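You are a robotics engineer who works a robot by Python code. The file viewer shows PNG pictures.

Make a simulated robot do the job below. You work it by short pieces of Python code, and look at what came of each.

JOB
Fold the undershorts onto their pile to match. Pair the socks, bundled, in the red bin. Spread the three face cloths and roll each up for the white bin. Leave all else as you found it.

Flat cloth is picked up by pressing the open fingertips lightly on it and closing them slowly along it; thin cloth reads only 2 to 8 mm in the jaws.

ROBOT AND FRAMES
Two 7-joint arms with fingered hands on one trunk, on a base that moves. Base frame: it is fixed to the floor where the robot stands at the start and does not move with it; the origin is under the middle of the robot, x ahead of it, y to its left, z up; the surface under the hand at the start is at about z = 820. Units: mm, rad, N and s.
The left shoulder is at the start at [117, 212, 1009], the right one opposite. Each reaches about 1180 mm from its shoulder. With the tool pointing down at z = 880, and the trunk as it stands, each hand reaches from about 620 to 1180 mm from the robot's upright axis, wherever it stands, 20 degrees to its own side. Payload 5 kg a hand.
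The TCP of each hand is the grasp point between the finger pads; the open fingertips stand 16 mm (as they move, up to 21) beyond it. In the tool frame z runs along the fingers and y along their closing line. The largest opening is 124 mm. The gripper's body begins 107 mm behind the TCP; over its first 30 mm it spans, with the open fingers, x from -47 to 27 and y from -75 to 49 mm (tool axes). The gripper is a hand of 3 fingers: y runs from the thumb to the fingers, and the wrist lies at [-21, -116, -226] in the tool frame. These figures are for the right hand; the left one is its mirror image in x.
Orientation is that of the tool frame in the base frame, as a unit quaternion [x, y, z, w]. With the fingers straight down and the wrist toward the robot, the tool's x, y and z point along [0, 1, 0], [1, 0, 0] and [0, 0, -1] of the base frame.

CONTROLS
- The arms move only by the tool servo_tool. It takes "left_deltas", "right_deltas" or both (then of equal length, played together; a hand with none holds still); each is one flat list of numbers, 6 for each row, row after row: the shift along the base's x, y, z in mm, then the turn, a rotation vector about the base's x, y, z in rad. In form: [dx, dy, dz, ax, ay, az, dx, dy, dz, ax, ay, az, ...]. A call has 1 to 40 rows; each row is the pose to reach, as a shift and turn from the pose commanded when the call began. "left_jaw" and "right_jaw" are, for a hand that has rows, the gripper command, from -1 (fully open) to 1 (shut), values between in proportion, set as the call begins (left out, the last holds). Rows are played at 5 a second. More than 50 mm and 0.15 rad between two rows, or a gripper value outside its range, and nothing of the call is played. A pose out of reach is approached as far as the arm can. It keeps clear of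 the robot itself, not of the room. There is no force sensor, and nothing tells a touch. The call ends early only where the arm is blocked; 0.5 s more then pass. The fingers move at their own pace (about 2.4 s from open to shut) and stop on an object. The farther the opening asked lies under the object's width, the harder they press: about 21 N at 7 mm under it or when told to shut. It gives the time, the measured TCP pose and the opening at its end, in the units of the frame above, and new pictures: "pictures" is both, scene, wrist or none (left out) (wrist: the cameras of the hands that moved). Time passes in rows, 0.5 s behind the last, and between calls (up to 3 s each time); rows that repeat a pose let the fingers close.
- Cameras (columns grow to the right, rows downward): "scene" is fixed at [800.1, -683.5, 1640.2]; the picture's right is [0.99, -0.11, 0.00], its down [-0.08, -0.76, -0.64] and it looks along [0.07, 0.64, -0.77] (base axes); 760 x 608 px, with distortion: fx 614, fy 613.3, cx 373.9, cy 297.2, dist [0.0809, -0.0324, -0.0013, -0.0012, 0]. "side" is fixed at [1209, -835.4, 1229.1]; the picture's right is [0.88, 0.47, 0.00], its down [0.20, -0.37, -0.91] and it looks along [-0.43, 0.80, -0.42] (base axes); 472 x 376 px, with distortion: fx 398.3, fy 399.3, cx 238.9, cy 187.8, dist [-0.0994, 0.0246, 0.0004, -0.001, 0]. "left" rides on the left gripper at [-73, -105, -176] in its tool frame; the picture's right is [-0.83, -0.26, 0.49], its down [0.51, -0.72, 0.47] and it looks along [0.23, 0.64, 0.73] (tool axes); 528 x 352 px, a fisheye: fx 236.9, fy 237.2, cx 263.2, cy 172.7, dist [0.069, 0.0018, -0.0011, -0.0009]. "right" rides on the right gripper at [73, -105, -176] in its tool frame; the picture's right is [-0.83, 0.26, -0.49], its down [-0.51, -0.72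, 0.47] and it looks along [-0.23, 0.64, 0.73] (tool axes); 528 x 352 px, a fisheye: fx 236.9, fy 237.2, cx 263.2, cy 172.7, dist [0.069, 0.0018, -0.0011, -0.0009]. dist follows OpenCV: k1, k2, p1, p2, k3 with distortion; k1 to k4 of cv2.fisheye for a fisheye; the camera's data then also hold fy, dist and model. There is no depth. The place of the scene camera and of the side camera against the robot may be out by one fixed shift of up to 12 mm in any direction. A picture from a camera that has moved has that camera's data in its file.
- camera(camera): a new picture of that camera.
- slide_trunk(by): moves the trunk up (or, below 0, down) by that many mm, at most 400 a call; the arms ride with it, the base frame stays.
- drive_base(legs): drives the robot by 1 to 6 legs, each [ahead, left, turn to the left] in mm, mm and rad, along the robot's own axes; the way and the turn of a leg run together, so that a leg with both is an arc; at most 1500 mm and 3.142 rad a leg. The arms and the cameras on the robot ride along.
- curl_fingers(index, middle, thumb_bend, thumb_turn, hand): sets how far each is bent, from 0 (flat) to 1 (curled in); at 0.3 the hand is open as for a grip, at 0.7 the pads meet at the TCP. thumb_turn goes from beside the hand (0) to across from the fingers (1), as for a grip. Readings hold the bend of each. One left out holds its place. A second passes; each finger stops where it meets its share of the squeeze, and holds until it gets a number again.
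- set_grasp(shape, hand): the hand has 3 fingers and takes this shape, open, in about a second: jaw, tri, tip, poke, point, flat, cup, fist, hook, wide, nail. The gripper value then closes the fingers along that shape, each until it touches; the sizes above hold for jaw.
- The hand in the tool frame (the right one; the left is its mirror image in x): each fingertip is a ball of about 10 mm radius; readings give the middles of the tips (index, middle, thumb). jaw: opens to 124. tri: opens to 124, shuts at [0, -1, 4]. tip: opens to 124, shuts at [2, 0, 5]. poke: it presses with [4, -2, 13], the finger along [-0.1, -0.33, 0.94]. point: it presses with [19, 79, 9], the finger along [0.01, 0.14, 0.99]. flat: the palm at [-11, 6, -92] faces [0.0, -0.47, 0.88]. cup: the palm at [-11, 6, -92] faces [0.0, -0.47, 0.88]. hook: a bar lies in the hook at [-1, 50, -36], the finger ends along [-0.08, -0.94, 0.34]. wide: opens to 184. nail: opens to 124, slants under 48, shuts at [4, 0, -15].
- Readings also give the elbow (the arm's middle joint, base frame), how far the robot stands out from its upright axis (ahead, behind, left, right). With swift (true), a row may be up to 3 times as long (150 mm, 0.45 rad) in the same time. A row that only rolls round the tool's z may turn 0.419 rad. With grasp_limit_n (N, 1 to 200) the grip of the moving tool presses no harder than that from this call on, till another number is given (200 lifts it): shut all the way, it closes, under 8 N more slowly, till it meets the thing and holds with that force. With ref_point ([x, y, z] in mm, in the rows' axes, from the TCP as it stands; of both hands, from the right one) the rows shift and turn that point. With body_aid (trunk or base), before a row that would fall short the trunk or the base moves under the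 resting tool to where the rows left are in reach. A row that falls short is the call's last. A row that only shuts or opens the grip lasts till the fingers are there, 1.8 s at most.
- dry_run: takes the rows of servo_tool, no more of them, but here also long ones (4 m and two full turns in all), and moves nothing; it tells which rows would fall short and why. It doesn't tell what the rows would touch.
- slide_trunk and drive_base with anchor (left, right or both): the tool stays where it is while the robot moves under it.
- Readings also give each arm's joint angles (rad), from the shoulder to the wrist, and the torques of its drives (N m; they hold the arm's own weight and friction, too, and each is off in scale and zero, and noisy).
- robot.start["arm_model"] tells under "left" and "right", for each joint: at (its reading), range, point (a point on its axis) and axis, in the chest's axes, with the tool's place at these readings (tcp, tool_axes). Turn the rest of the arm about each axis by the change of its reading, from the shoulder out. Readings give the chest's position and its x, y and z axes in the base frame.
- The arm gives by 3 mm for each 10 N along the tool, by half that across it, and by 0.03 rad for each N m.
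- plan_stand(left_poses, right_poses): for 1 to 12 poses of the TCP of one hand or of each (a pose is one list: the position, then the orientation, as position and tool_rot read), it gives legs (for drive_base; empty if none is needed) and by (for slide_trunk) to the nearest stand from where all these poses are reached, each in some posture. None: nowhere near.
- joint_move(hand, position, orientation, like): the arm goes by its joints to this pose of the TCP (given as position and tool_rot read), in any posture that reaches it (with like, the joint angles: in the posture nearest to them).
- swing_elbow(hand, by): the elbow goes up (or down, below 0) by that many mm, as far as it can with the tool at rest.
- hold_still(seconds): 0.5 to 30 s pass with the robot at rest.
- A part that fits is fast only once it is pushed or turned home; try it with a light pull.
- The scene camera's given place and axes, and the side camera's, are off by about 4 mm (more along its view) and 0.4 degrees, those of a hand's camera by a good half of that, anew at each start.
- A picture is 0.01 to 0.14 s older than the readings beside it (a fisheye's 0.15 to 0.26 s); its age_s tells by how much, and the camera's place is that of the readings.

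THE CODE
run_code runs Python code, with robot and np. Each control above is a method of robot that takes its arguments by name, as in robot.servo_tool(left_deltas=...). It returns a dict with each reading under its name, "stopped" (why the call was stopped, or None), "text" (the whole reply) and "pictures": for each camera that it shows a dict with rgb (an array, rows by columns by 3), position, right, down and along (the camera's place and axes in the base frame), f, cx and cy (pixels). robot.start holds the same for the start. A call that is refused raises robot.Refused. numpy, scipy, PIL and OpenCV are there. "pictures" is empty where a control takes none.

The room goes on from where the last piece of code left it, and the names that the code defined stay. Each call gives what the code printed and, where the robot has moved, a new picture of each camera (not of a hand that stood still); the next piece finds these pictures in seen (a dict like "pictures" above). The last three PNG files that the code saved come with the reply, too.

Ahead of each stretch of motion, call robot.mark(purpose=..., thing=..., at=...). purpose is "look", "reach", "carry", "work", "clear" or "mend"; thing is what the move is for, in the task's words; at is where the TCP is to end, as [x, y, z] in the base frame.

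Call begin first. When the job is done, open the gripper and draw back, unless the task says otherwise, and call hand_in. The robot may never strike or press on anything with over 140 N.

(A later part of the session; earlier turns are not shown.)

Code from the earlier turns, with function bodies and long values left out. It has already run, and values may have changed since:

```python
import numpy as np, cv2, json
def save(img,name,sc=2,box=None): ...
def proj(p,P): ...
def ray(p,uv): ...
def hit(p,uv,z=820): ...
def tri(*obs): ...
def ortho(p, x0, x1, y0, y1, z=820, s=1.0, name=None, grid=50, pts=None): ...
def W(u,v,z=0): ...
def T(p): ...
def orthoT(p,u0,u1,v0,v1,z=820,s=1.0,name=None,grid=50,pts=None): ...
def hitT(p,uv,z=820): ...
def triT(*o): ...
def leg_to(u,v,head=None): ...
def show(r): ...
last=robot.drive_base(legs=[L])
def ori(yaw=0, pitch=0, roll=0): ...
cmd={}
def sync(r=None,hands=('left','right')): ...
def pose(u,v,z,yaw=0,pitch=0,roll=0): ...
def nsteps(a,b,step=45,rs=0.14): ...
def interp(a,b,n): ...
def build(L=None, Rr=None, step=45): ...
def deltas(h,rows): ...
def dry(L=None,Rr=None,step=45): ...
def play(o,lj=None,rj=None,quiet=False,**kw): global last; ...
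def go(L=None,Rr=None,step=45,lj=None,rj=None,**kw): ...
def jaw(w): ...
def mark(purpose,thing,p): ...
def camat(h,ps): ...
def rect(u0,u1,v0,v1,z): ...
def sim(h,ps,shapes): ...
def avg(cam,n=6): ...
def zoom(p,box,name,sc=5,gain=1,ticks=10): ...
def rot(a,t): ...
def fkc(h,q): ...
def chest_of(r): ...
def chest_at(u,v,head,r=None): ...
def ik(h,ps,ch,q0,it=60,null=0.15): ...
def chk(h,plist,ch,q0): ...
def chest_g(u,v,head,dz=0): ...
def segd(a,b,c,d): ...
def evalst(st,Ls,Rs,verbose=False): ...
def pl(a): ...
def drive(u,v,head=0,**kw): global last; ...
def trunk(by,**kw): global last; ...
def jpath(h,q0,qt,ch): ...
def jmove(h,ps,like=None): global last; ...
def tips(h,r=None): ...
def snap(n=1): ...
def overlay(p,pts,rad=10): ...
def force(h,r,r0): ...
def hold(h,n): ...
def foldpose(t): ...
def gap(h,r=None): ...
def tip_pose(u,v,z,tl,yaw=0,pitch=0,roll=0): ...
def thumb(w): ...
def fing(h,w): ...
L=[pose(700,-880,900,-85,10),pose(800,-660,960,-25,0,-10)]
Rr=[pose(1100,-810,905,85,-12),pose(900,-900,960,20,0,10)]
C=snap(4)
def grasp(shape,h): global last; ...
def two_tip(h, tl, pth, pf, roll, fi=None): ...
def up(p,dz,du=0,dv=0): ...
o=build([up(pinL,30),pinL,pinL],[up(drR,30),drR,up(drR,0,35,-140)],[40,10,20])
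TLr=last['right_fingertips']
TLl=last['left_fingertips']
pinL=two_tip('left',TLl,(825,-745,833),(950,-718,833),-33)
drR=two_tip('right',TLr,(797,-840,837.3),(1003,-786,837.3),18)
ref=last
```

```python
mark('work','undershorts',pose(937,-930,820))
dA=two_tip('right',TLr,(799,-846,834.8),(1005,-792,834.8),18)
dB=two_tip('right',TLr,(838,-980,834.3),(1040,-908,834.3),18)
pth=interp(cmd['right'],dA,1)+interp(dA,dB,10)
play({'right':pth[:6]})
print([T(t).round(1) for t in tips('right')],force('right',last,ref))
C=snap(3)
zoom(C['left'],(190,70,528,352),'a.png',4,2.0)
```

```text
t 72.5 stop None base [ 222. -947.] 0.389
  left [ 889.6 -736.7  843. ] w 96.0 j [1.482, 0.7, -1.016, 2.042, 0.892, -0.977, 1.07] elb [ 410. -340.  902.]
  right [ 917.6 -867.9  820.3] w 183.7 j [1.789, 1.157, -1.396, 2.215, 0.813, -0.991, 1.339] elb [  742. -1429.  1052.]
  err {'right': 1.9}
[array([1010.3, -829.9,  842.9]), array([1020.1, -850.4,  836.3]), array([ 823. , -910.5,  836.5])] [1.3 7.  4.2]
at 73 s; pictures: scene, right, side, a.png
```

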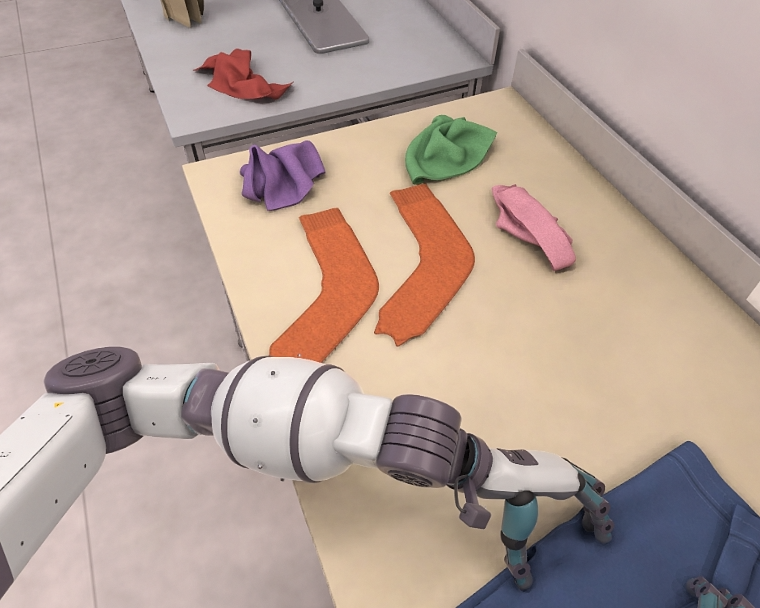

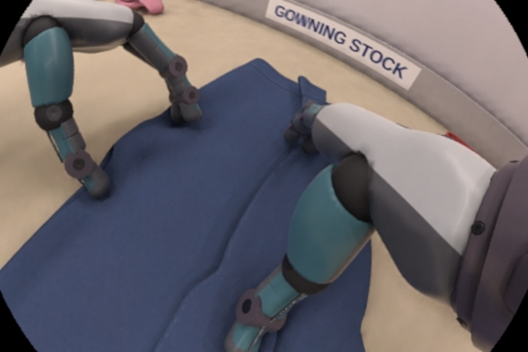

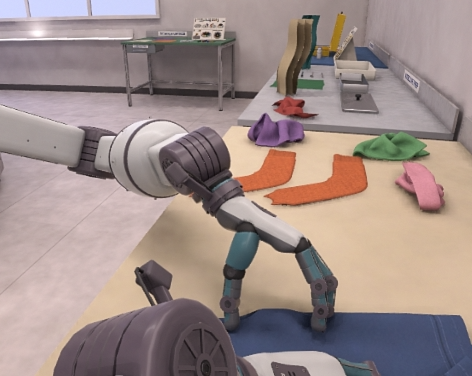

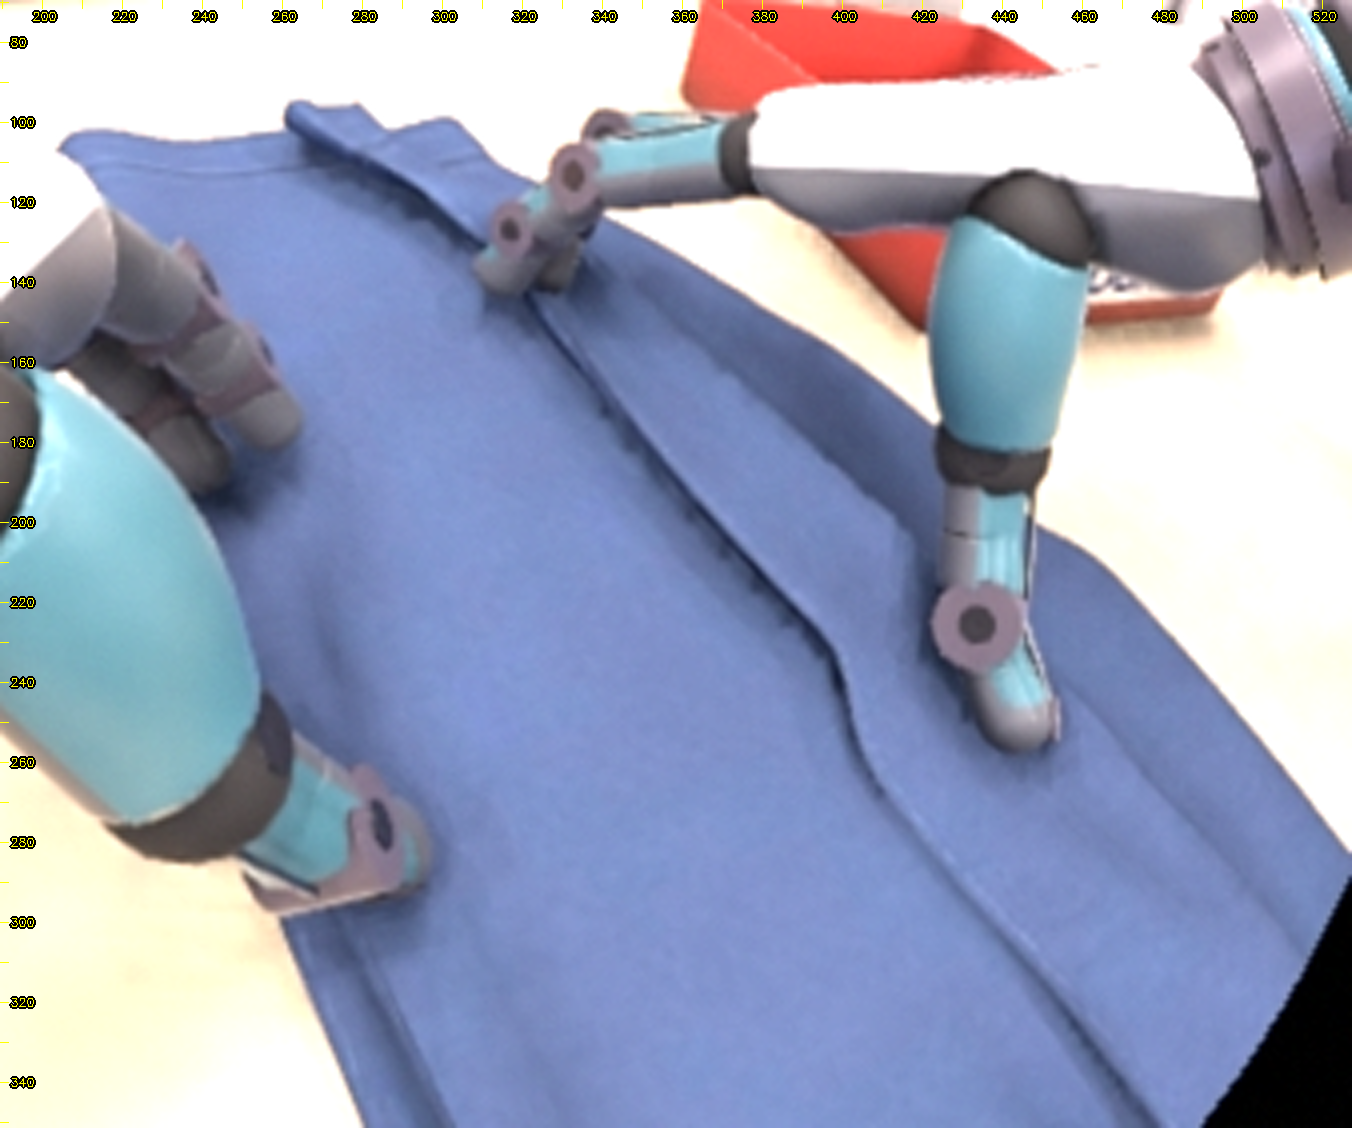

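```python
play({'right':pth[6:]})
print([T(t).round(1) for t in tips('right')],force('right',last,ref))
C=snap(3)
zoom(C['left'],(190,70,528,352),'a.png',4,2.0)
zoom(C['right'],(0,20,400,352),'b.png',3.3,2.0)
```

```text
t 74.2 stop None base [ 222. -947.] 0.389
  left [ 889.5 -736.9  842.7] w 96.1 j [1.482, 0.7, -1.016, 2.044, 0.89, -0.977, 1.072] elb [ 410. -340.  902.]
  right [ 935.1 -931.6  819.5] w 183.8 j [1.805, 1.297, -1.422, 2.187, 0.946, -0.838, 1.147] elb [  700. -1473.  1075.]
  err {'right': 1.0}
[array([1025.8, -889.1,  842.2]), array([1035.3, -909.3,  834.9]), array([ 842.8, -979.1,  835.6])] [3.1 6.6 3.1]
at 74 s; pictures: scene, right, side, a.png, b.png
```

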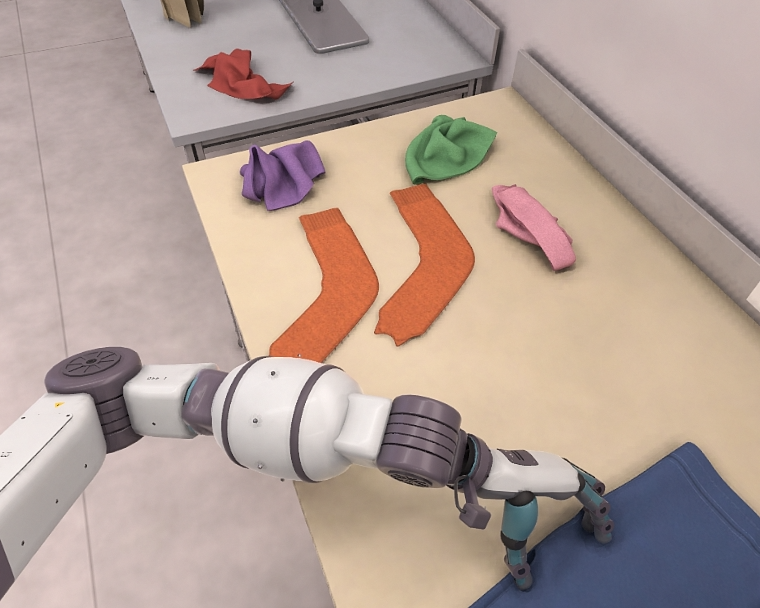

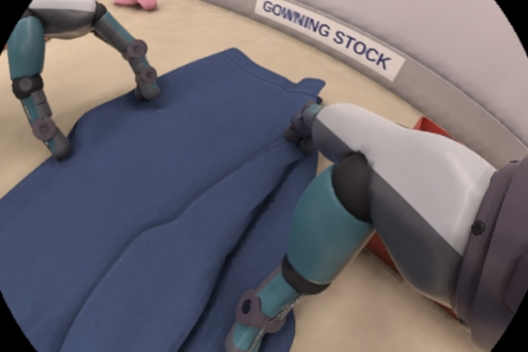

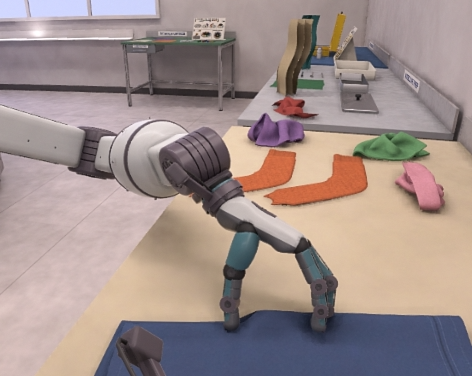

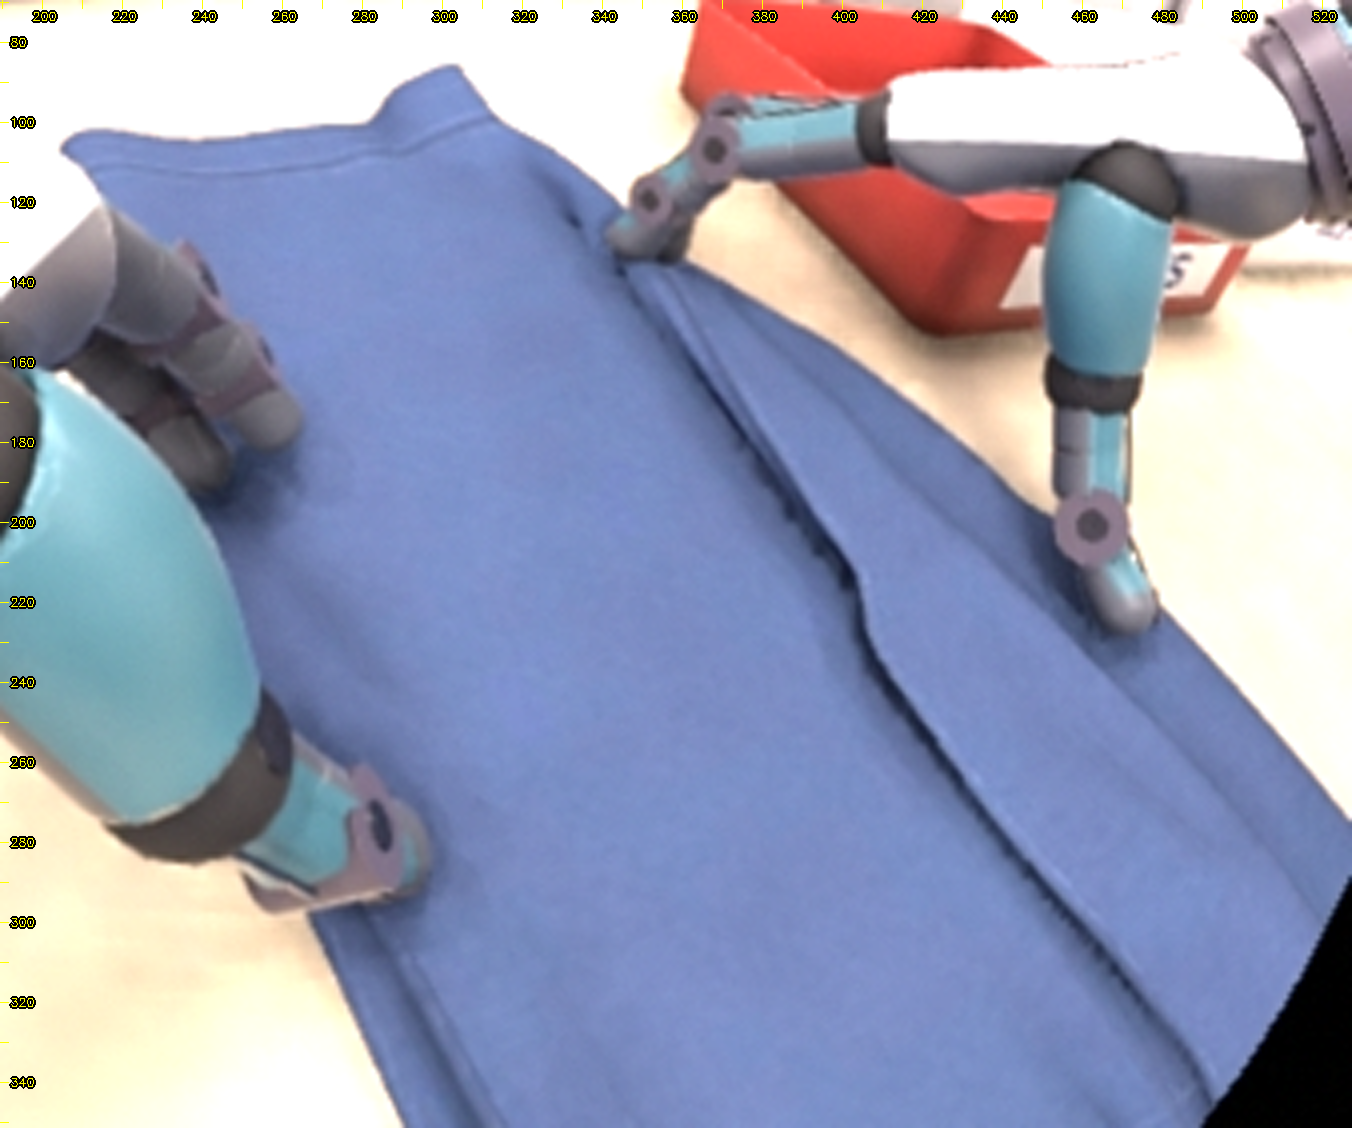

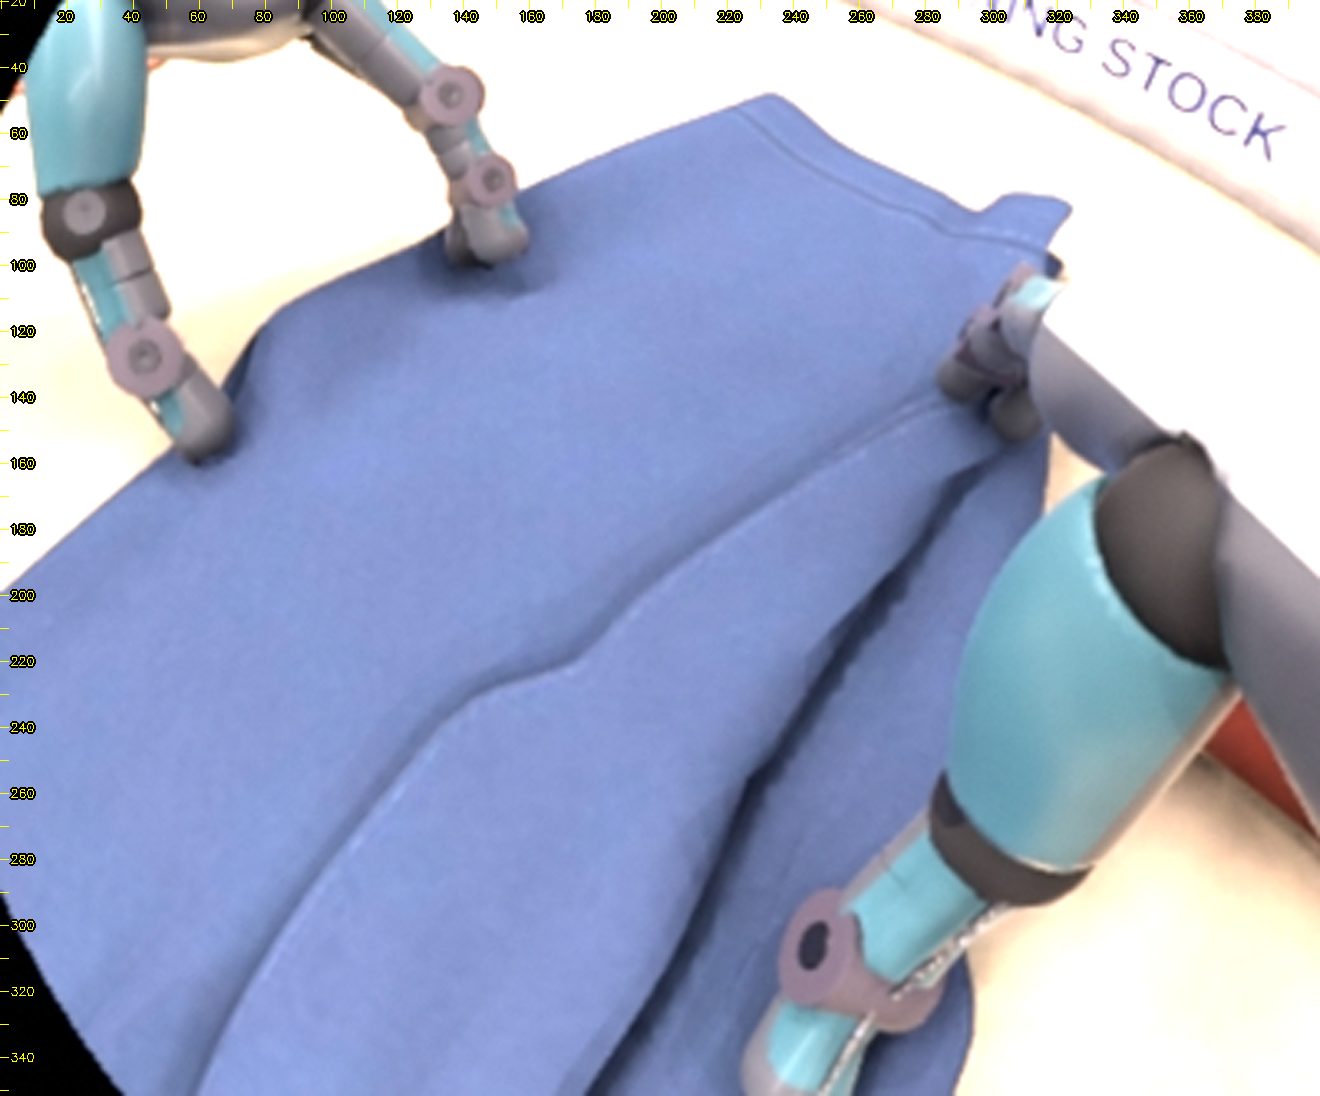

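```python
mark('reach','undershorts',pose(800,-880,840))
go([up(pinL,25),up(pinL,70,-95,10)],[up(dB,25),up(dB,90,-130,-20)],[15,35],rj=float(1-2*130/184))
C=snap(4)
orthoT(C['left'],600,1250,-1100,-550,z=828,name='a.png',s=1.5)
orthoT(C['right'],600,1250,-1100,-550,z=828,name='b.png',s=1.5)
print(last['right_fingertips'])
```

```text
t 76.8 stop None base [ 222. -947.] 0.389
  left [ 793.3 -726.   909.3] w 101.6 j [1.501, 0.862, -0.944, 2.302, 0.965, -1.07, 1.187] elb [ 358. -300.  942.]
  right [ 815.2 -950.9  903.8] w 128.6 j [1.85, 1.447, -1.309, 2.51, 1.011, -1.009, 1.272] elb [  649. -1515.  1110.]
  err {'left': 1.8, 'right': 11.3}
[[7.8, 72.4, 2.7], [-14.8, 75.2, 3.4], [-0.7, -76.9, 0.4]]
at 77 s; pictures: scene, right, left, side, a.png, b.png
```

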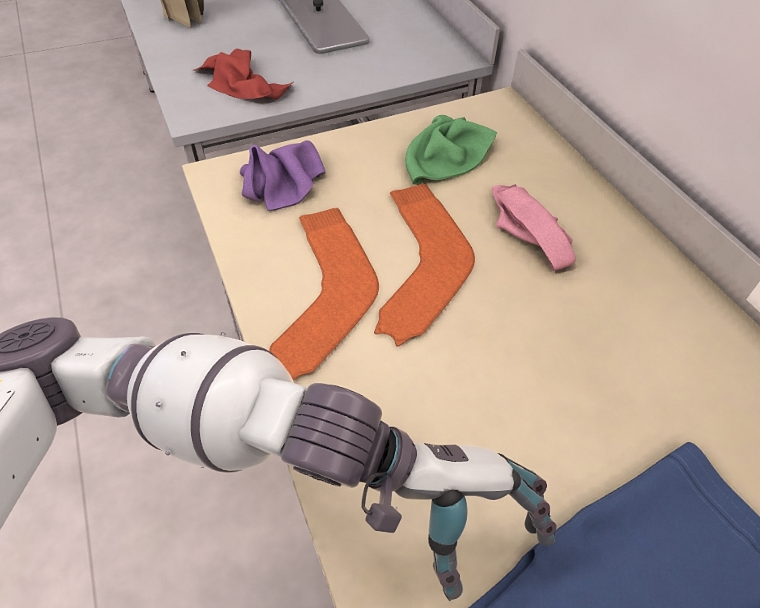

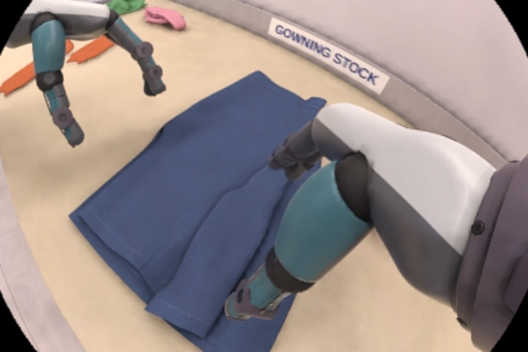

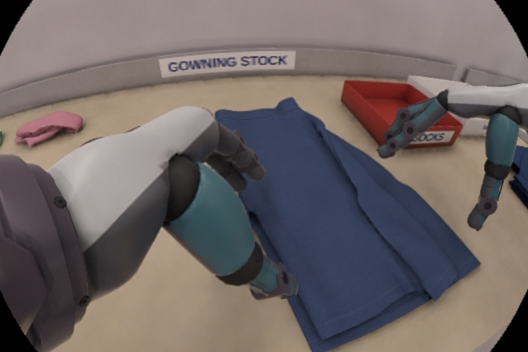

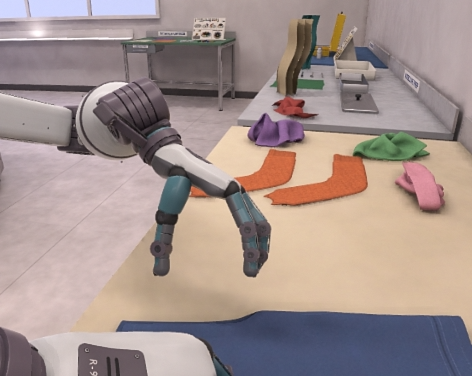

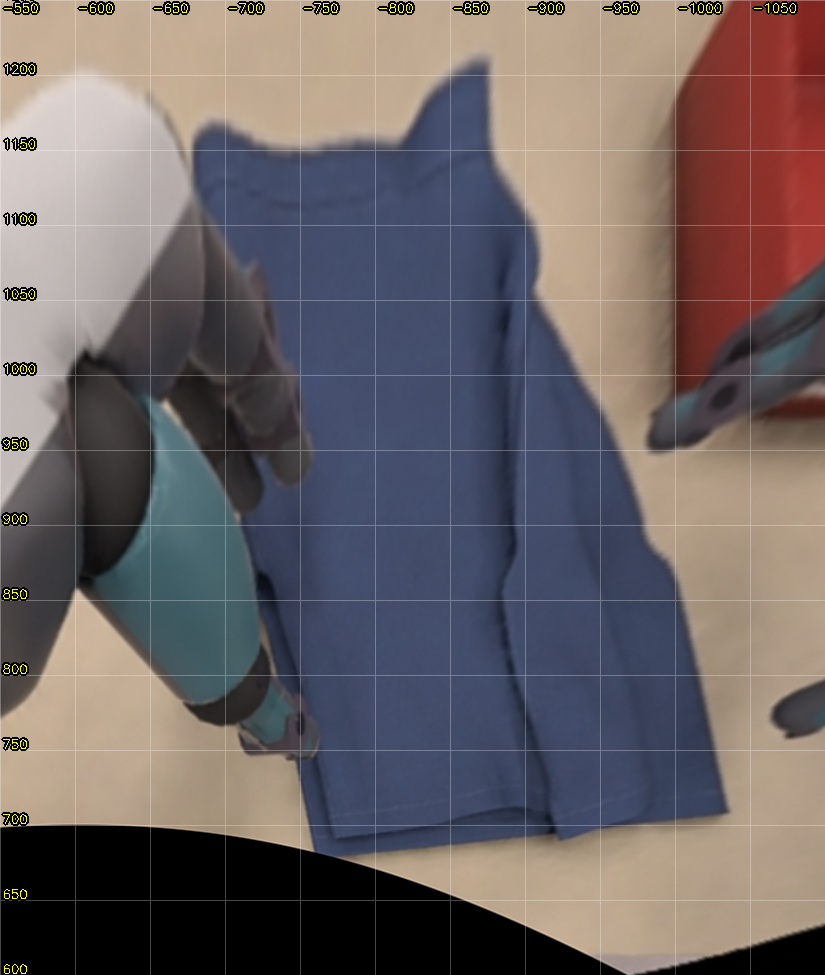

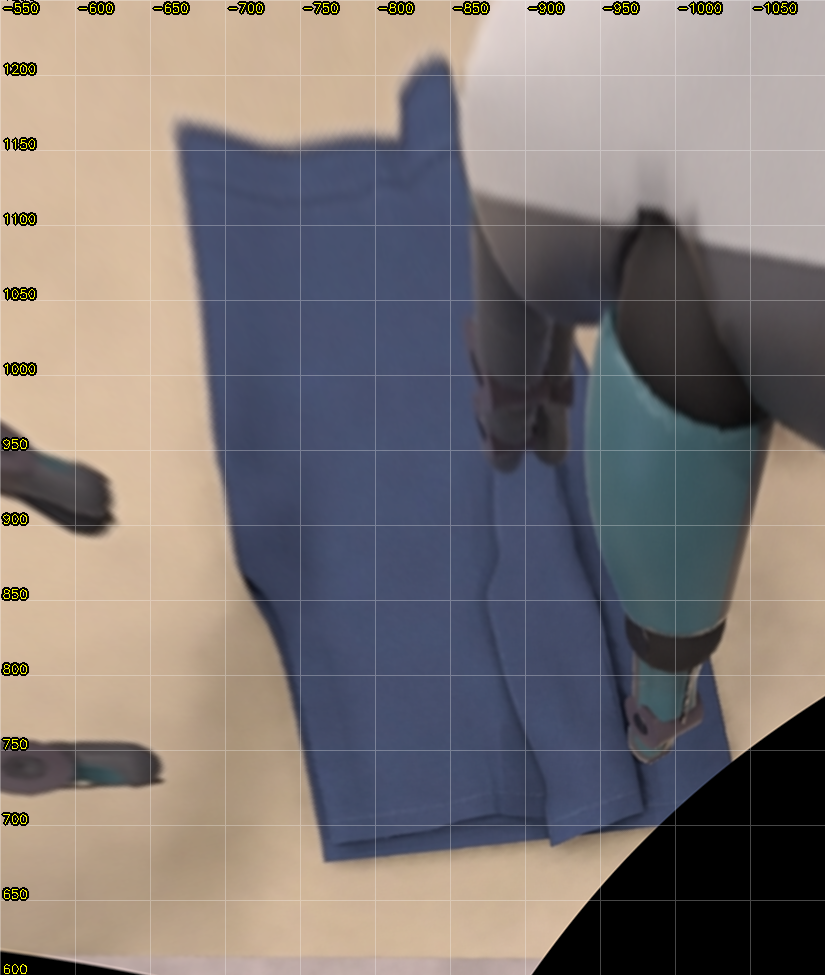

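```python
print(last['text'][-500:])
r=robot.dry_run(right_deltas=[0]*6); print(r['text']); print(tips('right').round(1))
print([ (cmd['right'][0]+cmd['right'][1].apply(t)).round(1) for t in last['right_fingertips']])
sync(hands=['right'])
TLr=last['right_fingertips']; TLl=last['left_fingertips']
pinL=two_tip('left',TLl,(730,-792,832.5),(848,-752,832.5),-25)
for roll in (0,4,8):
    drR=two_tip('right',TLr,(735,-921,834),(882,-892,834),roll)
    dB=two_tip('right',TLr,(758,-1030,833.5),(905,-998,833.5),roll)
    print(roll,[T(drR[0]+drR[1].apply(t)).round(1) for t in TLr])
    o=build([up(pinL,25),pinL,pinL],[up(drR,25),drR,dB],[40,10,20]); print(robot.dry_run(**{h+'_deltas':deltas(h,w) for h,w in o.items()})['text'])
```

```text
d as far as the arm can: row 7 (row 7: joint 4 at its end (1 is at the shoulder); short by 11.0 mm and 0.0 rad)
left joints allow a turn about the tool's z of: [4.014, -1.92]
right joints allow a turn about the tool's z of: [0.0, -4.189]
trunk travel left (down, up): [-321.0, 242.0]
robot x, y, heading: [481.8, -845.1, 0.677]
stands out: [712.0, 290.0, 647.0, 762.0]
chest position: [543.5, -802.9, 1141.4]
chest axes: [[0.6484, 0.5168, -0.5589], [-0.6233, 0.782, 0.0001], [0.4371, 0.3483, 0.8292]]
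every row is in reach
right fingertips at the last pose, as now bent (base frame): [[1100.0, -627.0, 906.0], [1117.0, -641.0, 899.0], [993.0, -729.0, 902.0]]
[[1101.4 -627.   905.7]
 [1117.5 -641.2  898.2]
 [ 993.6 -730.5  901. ]]
[array([1091.9, -630.6,  910.7]), array([1108. , -644.8,  903.1]), array([ 983.8, -733.8,  905.5])]
0 [array([ 874.3, -870.8,  834.6]), array([ 883.4, -891.7,  834. ]), array([ 733.6, -921.3,  834. ])]
right hand would fall short: row 1, 2, 3, 4, 5, 7, 8, 9, 10, 11, 12 (row 1: joint 4 at its end (1 is at the shoulder); short by 20.0 mm and 0.105 rad; the last pose is in reach with the trunk moved by 50.0 mm; with body_aid the robot looks for a place from which the rows are in reach)
left fingertips at the last pose, as now bent (base frame): [[1035.0, -502.0, 843.0], [1026.0, -481.0, 832.0], [927.0, -553.0, 833.0]]
right fingertips at the last pose, as now bent (base frame): [[1136.0, -682.0, 834.0], [1152.0, -699.0, 834.0], [1018.0, -772.0, 835.0]]
4 [array([ 874.4, -870.9,  836.2]), array([ 883.4, -891.7,  834. ]), array([ 733.6, -921.3,  834. ])]
right hand would fall short: row 1, 2, 3, 4, 5, 6, 7, 8, 9, 10, 11 (row 1: joint 4 at its end (1 is at the shoulder); short by 31.0 mm and 0.122 rad; the last pose is in reach with the trunk moved by 50.0 mm; with body_aid the robot looks for a place from which the rows are in reach)
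left fingertips at the last pose, as now bent (base frame): [[1035.0, -502.0, 843.0], [1026.0, -481.0, 832.0], [927.0, -553.0, 833.0]]
right fingertips at the last pose, as now bent (base frame): [[1136.0, -682.0, 836.0], [1152.0, -699.0, 834.0], [1018.0, -772.0, 835.0]]
8 [array([ 874.4, -871.1,  837.7]), array([ 883.4, -891.7,  834. ]), array([ 733.6, -921.3,  834. ])]
right hand would fall short: row 1, 2, 3, 4, 5, 6, 7, 8, 9, 10, 11 (row 1: joint 4 at its end (1 is at the shoulder); short by 30.0 mm and 0.105 rad; the last pose is in reach with the trunk moved by 50.0 mm; with body_aid the robot looks for a place from which the rows are in reach)
left fingertips at the last pose, as now bent (base frame): [[1035.0, -502.0, 843.0], [1026.0, -481.0, 832.0], [927.0, -553.0, 833.0]]
right fingertips at the last pose, as now bent (base frame): [[1136.0, -682.0, 837.0], [1151.0, -699.0, 834.0], [1018.0, -772.0, 835.0]]
at 77 s; pictures: scene, side
```

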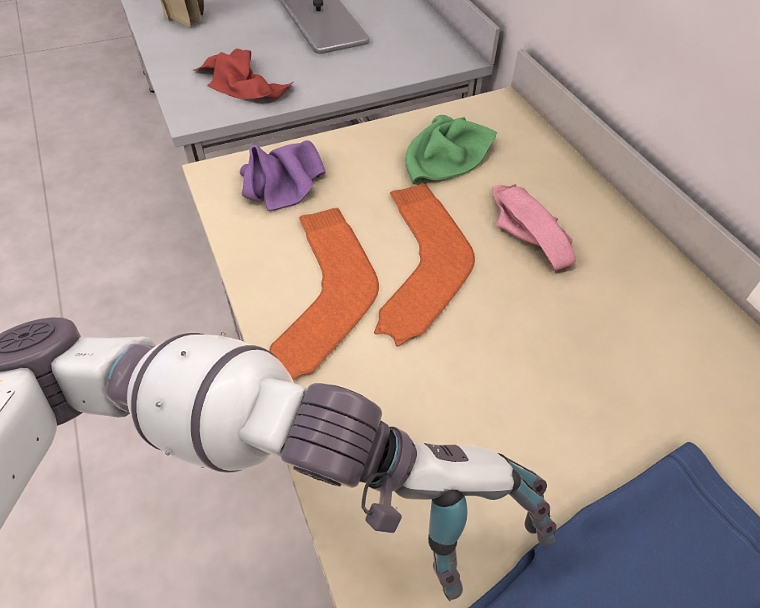

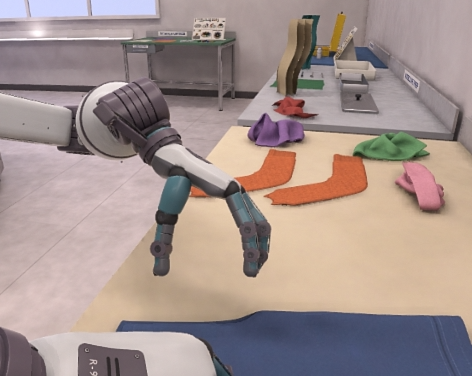

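```python
mark('reach','undershorts',pose(810,-905,840))
drive(130,-900,9)
drR=two_tip('right',TLr,(735,-921,834),(882,-892,834),8)
dB=two_tip('right',TLr,(758,-1030,833),(905,-998,833),8)
o=build([up(pinL,25),pinL,pinL],[up(drR,25),drR,dB],[40,10,20]); r=robot.dry_run(**{h+'_deltas':deltas(h,w) for h,w in o.items()}); print(r['text'])
if 'short' not in r['text']:
    go([up(pinL,25)],[up(drR,25)],35); ref=last
    go([pinL],[drR],10)
    print([T(t).round(1) for t in tips('left')],[T(t).round(1) for t in tips('right')],force('left',last,ref),force('right',last,ref))
```

```text
t 78.5 stop None base [ 133. -904.] 0.153
  left [ 737.7 -814.9  911.6] w 101.6 j [1.501, 0.864, -0.944, 2.302, 0.965, -1.07, 1.187] elb [ 408. -299.  943.]
  right [  707.9 -1036.7   904.9] w 128.5 j [1.85, 1.445, -1.309, 2.512, 1.009, -1.011, 1.274] elb [  418. -1549.  1110.]
every row is in reach
left fingertips at the last pose, as now bent (base frame): [[1035.0, -501.0, 842.0], [1025.0, -480.0, 831.0], [927.0, -552.0, 832.0]]
right fingertips at the last pose, as now bent (base frame): [[1138.0, -683.0, 835.0], [1153.0, -700.0, 832.0], [1019.0, -771.0, 833.0]]
t 80.5 stop None base [ 133. -904.] 0.153
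  left [ 789.9 -775.7  863.6] w 101.6 j [1.485, 0.775, -0.997, 2.264, 0.62, -1.358, 1.463] elb [ 432. -327.  919.]
  right [ 808.2 -899.7  861.4] w 128.5 j [1.878, 0.941, -1.374, 2.234, 0.836, -1.267, 1.258] elb [  607. -1415.  1050.]
  err {'left': 2.1, 'right': 1.3}
t 81.5 stop None base [ 133. -904.] 0.153
  left [ 790.5 -776.2  840.8] w 101.4 j [1.459, 0.785, -1.023, 2.251, 0.581, -1.316, 1.468] elb [ 425. -325.  912.]
  right [ 808.2 -899.7  838.2] w 128.7 j [1.852, 0.941, -1.4, 2.227, 0.791, -1.239, 1.269] elb [  602. -1414.  1044.]
  err {'left': 1.6, 'right': 1.7}
[array([ 850.4, -773.7,  843.8]), array([ 846.7, -751.2,  834.2]), array([ 732.5, -791.9,  833.6])] [array([ 875.5, -871.8,  838.9]), array([ 884.5, -892.4,  835.3]), array([ 734.9, -920.4,  835.5])] [1.4 1.  6.2] [ 1.6 -0.3  3.5]
at 82 s; pictures: scene, right, left, side
```

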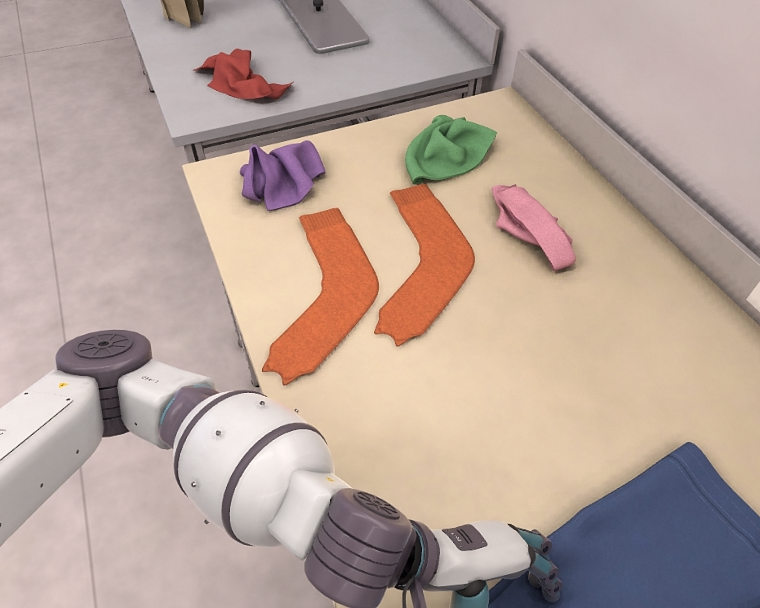

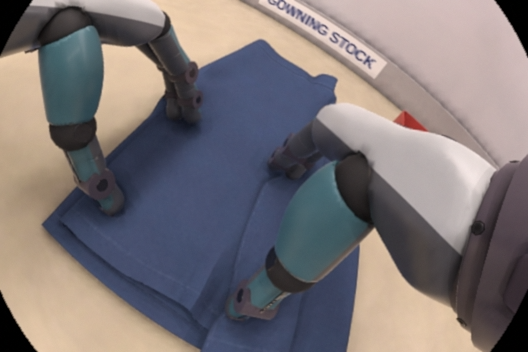

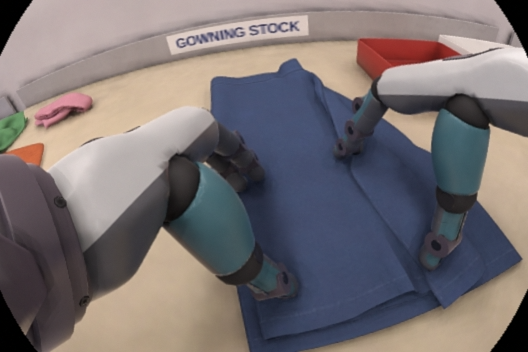

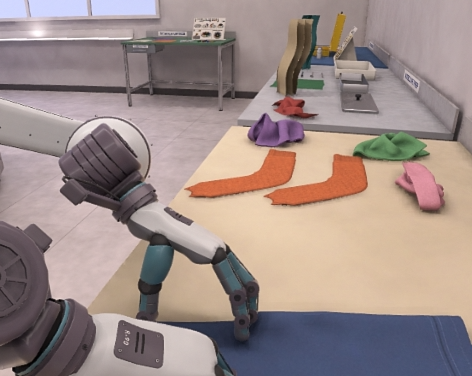

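```python
mark('work','undershorts',dB)
go([up(pinL,-1),up(pinL,-1)],[up(drR,-1.2,1,-6),dB],12)
print([T(t).round(1) for t in tips('right')],force('right',last,ref))
C=snap(3)
zoom(C['left'],(190,40,528,352),'a.png',3.6,2.0)
zoom(C['right'],(0,20,400,352),'b.png',3.3,2.0)
```

```text
t 84.0 stop None base [ 133. -904.] 0.151
  left [ 790.2 -776.7  840.9] w 99.3 j [1.463, 0.782, -1.023, 2.251, 0.583, -1.319, 1.468] elb [ 427. -324.  911.]
  right [  830.9 -1007.4   836. ] w 128.7 j [1.836, 1.168, -1.379, 2.203, 0.911, -1.051, 1.056] elb [  527. -1484.  1064.]
  err {'left': 2.3, 'right': 1.1}
[array([ 899.9, -976.4,  838.1]), array([  906.9, -1000.5,   833.3]), array([  760.1, -1031.2,   833. ])] [3.8 3.6 1.4]
at 84 s; pictures: scene, right, side, a.png, b.png
```

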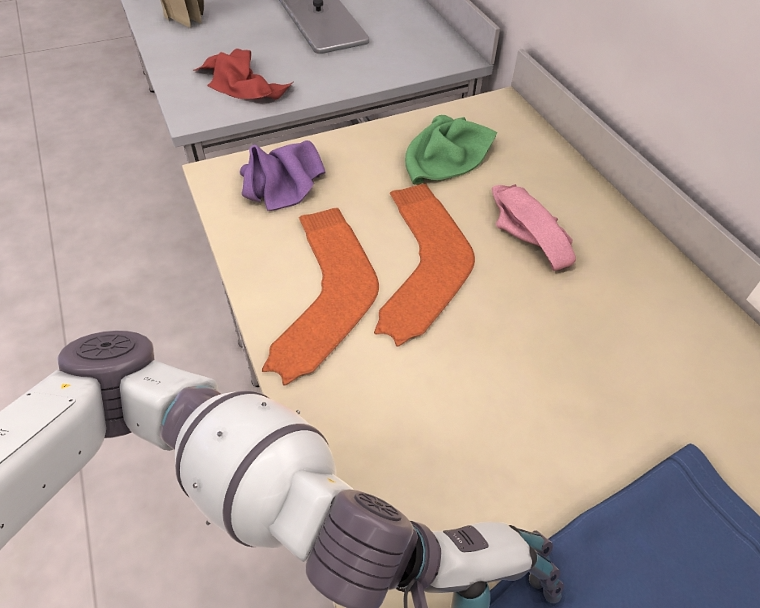

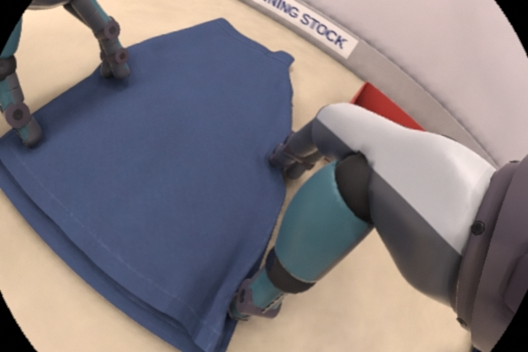

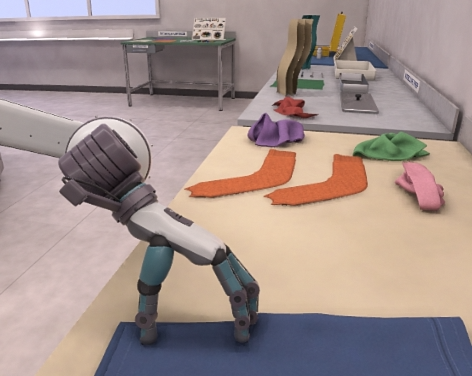

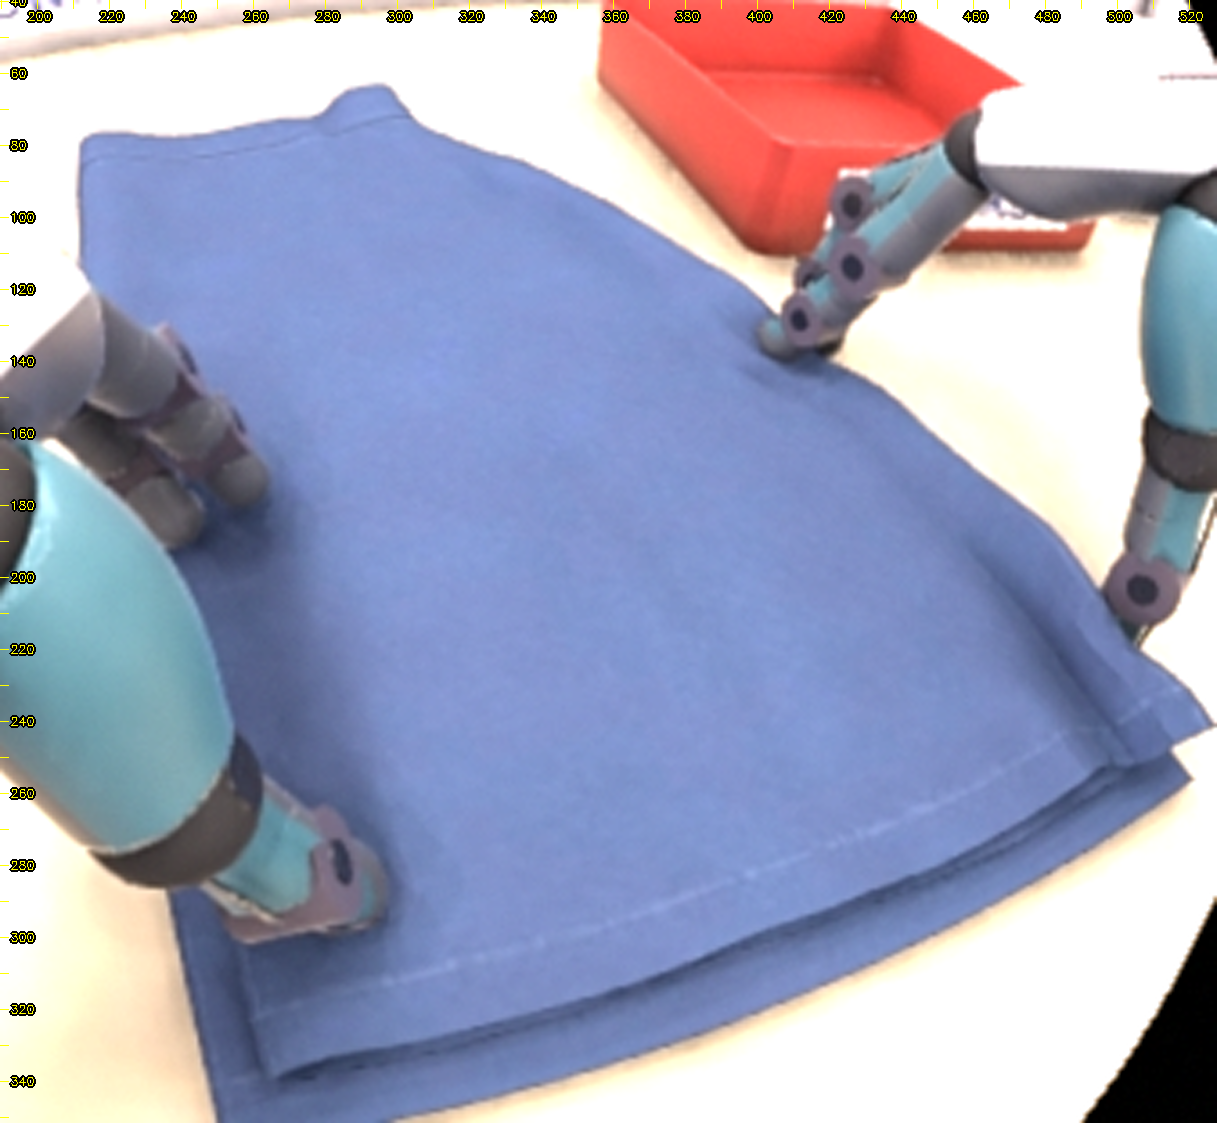

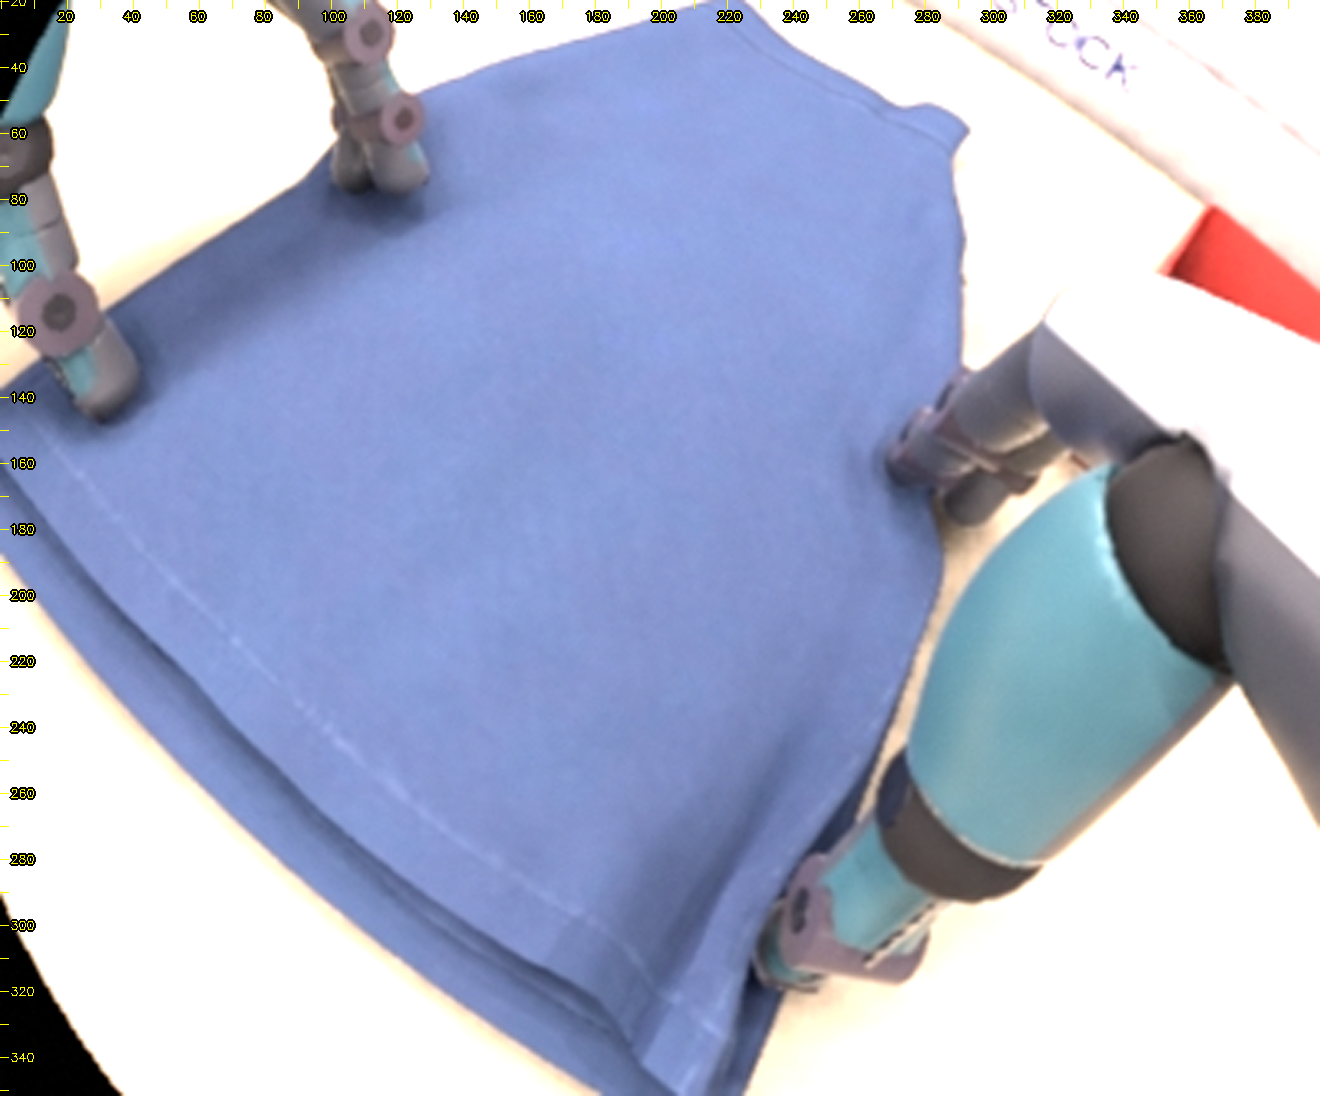

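```python
mark('reach','undershorts',pose(880,-850,840))
go([up(pinL,12),up(pinL,40),pose(850,-725,940,9,0,-5)],[up(dB,4,3,-30),up(dB,40,5,-40),pose(885,-990,940,9,0,5)],[20,30,40],lj=-1)
grasp('jaw','right')
C=snap(4)
orthoT(C['left'],600,1250,-1100,-550,z=828,name='a.png',s=1.5)
orthoT(C['right'],600,1250,-1100,-550,z=828,name='b.png',s=1.5)
```

```text
t 86.7 stop None base [ 133. -904.] 0.153
  left [ 849.  -724.4  937.3] w 119.0 j [1.791, 0.681, -1.045, 2.046, 0.845, -1.634, 1.157] elb [ 514. -350. 1000.]
  right [ 885.9 -989.   938.8] w 129.4 j [2.03, 1.026, -1.333, 2.08, 1.051, -1.321, 1.098] elb [  586. -1442.  1101.]
  err {'left': 2.9, 'right': 1.8}
[[8.7, 71.8, 3.6], [-16.4, 72.0, 4.6], [0.7, -72.2, 2.1]] 117.9
at 88 s; pictures: scene, right, left, side, a.png, b.png
```

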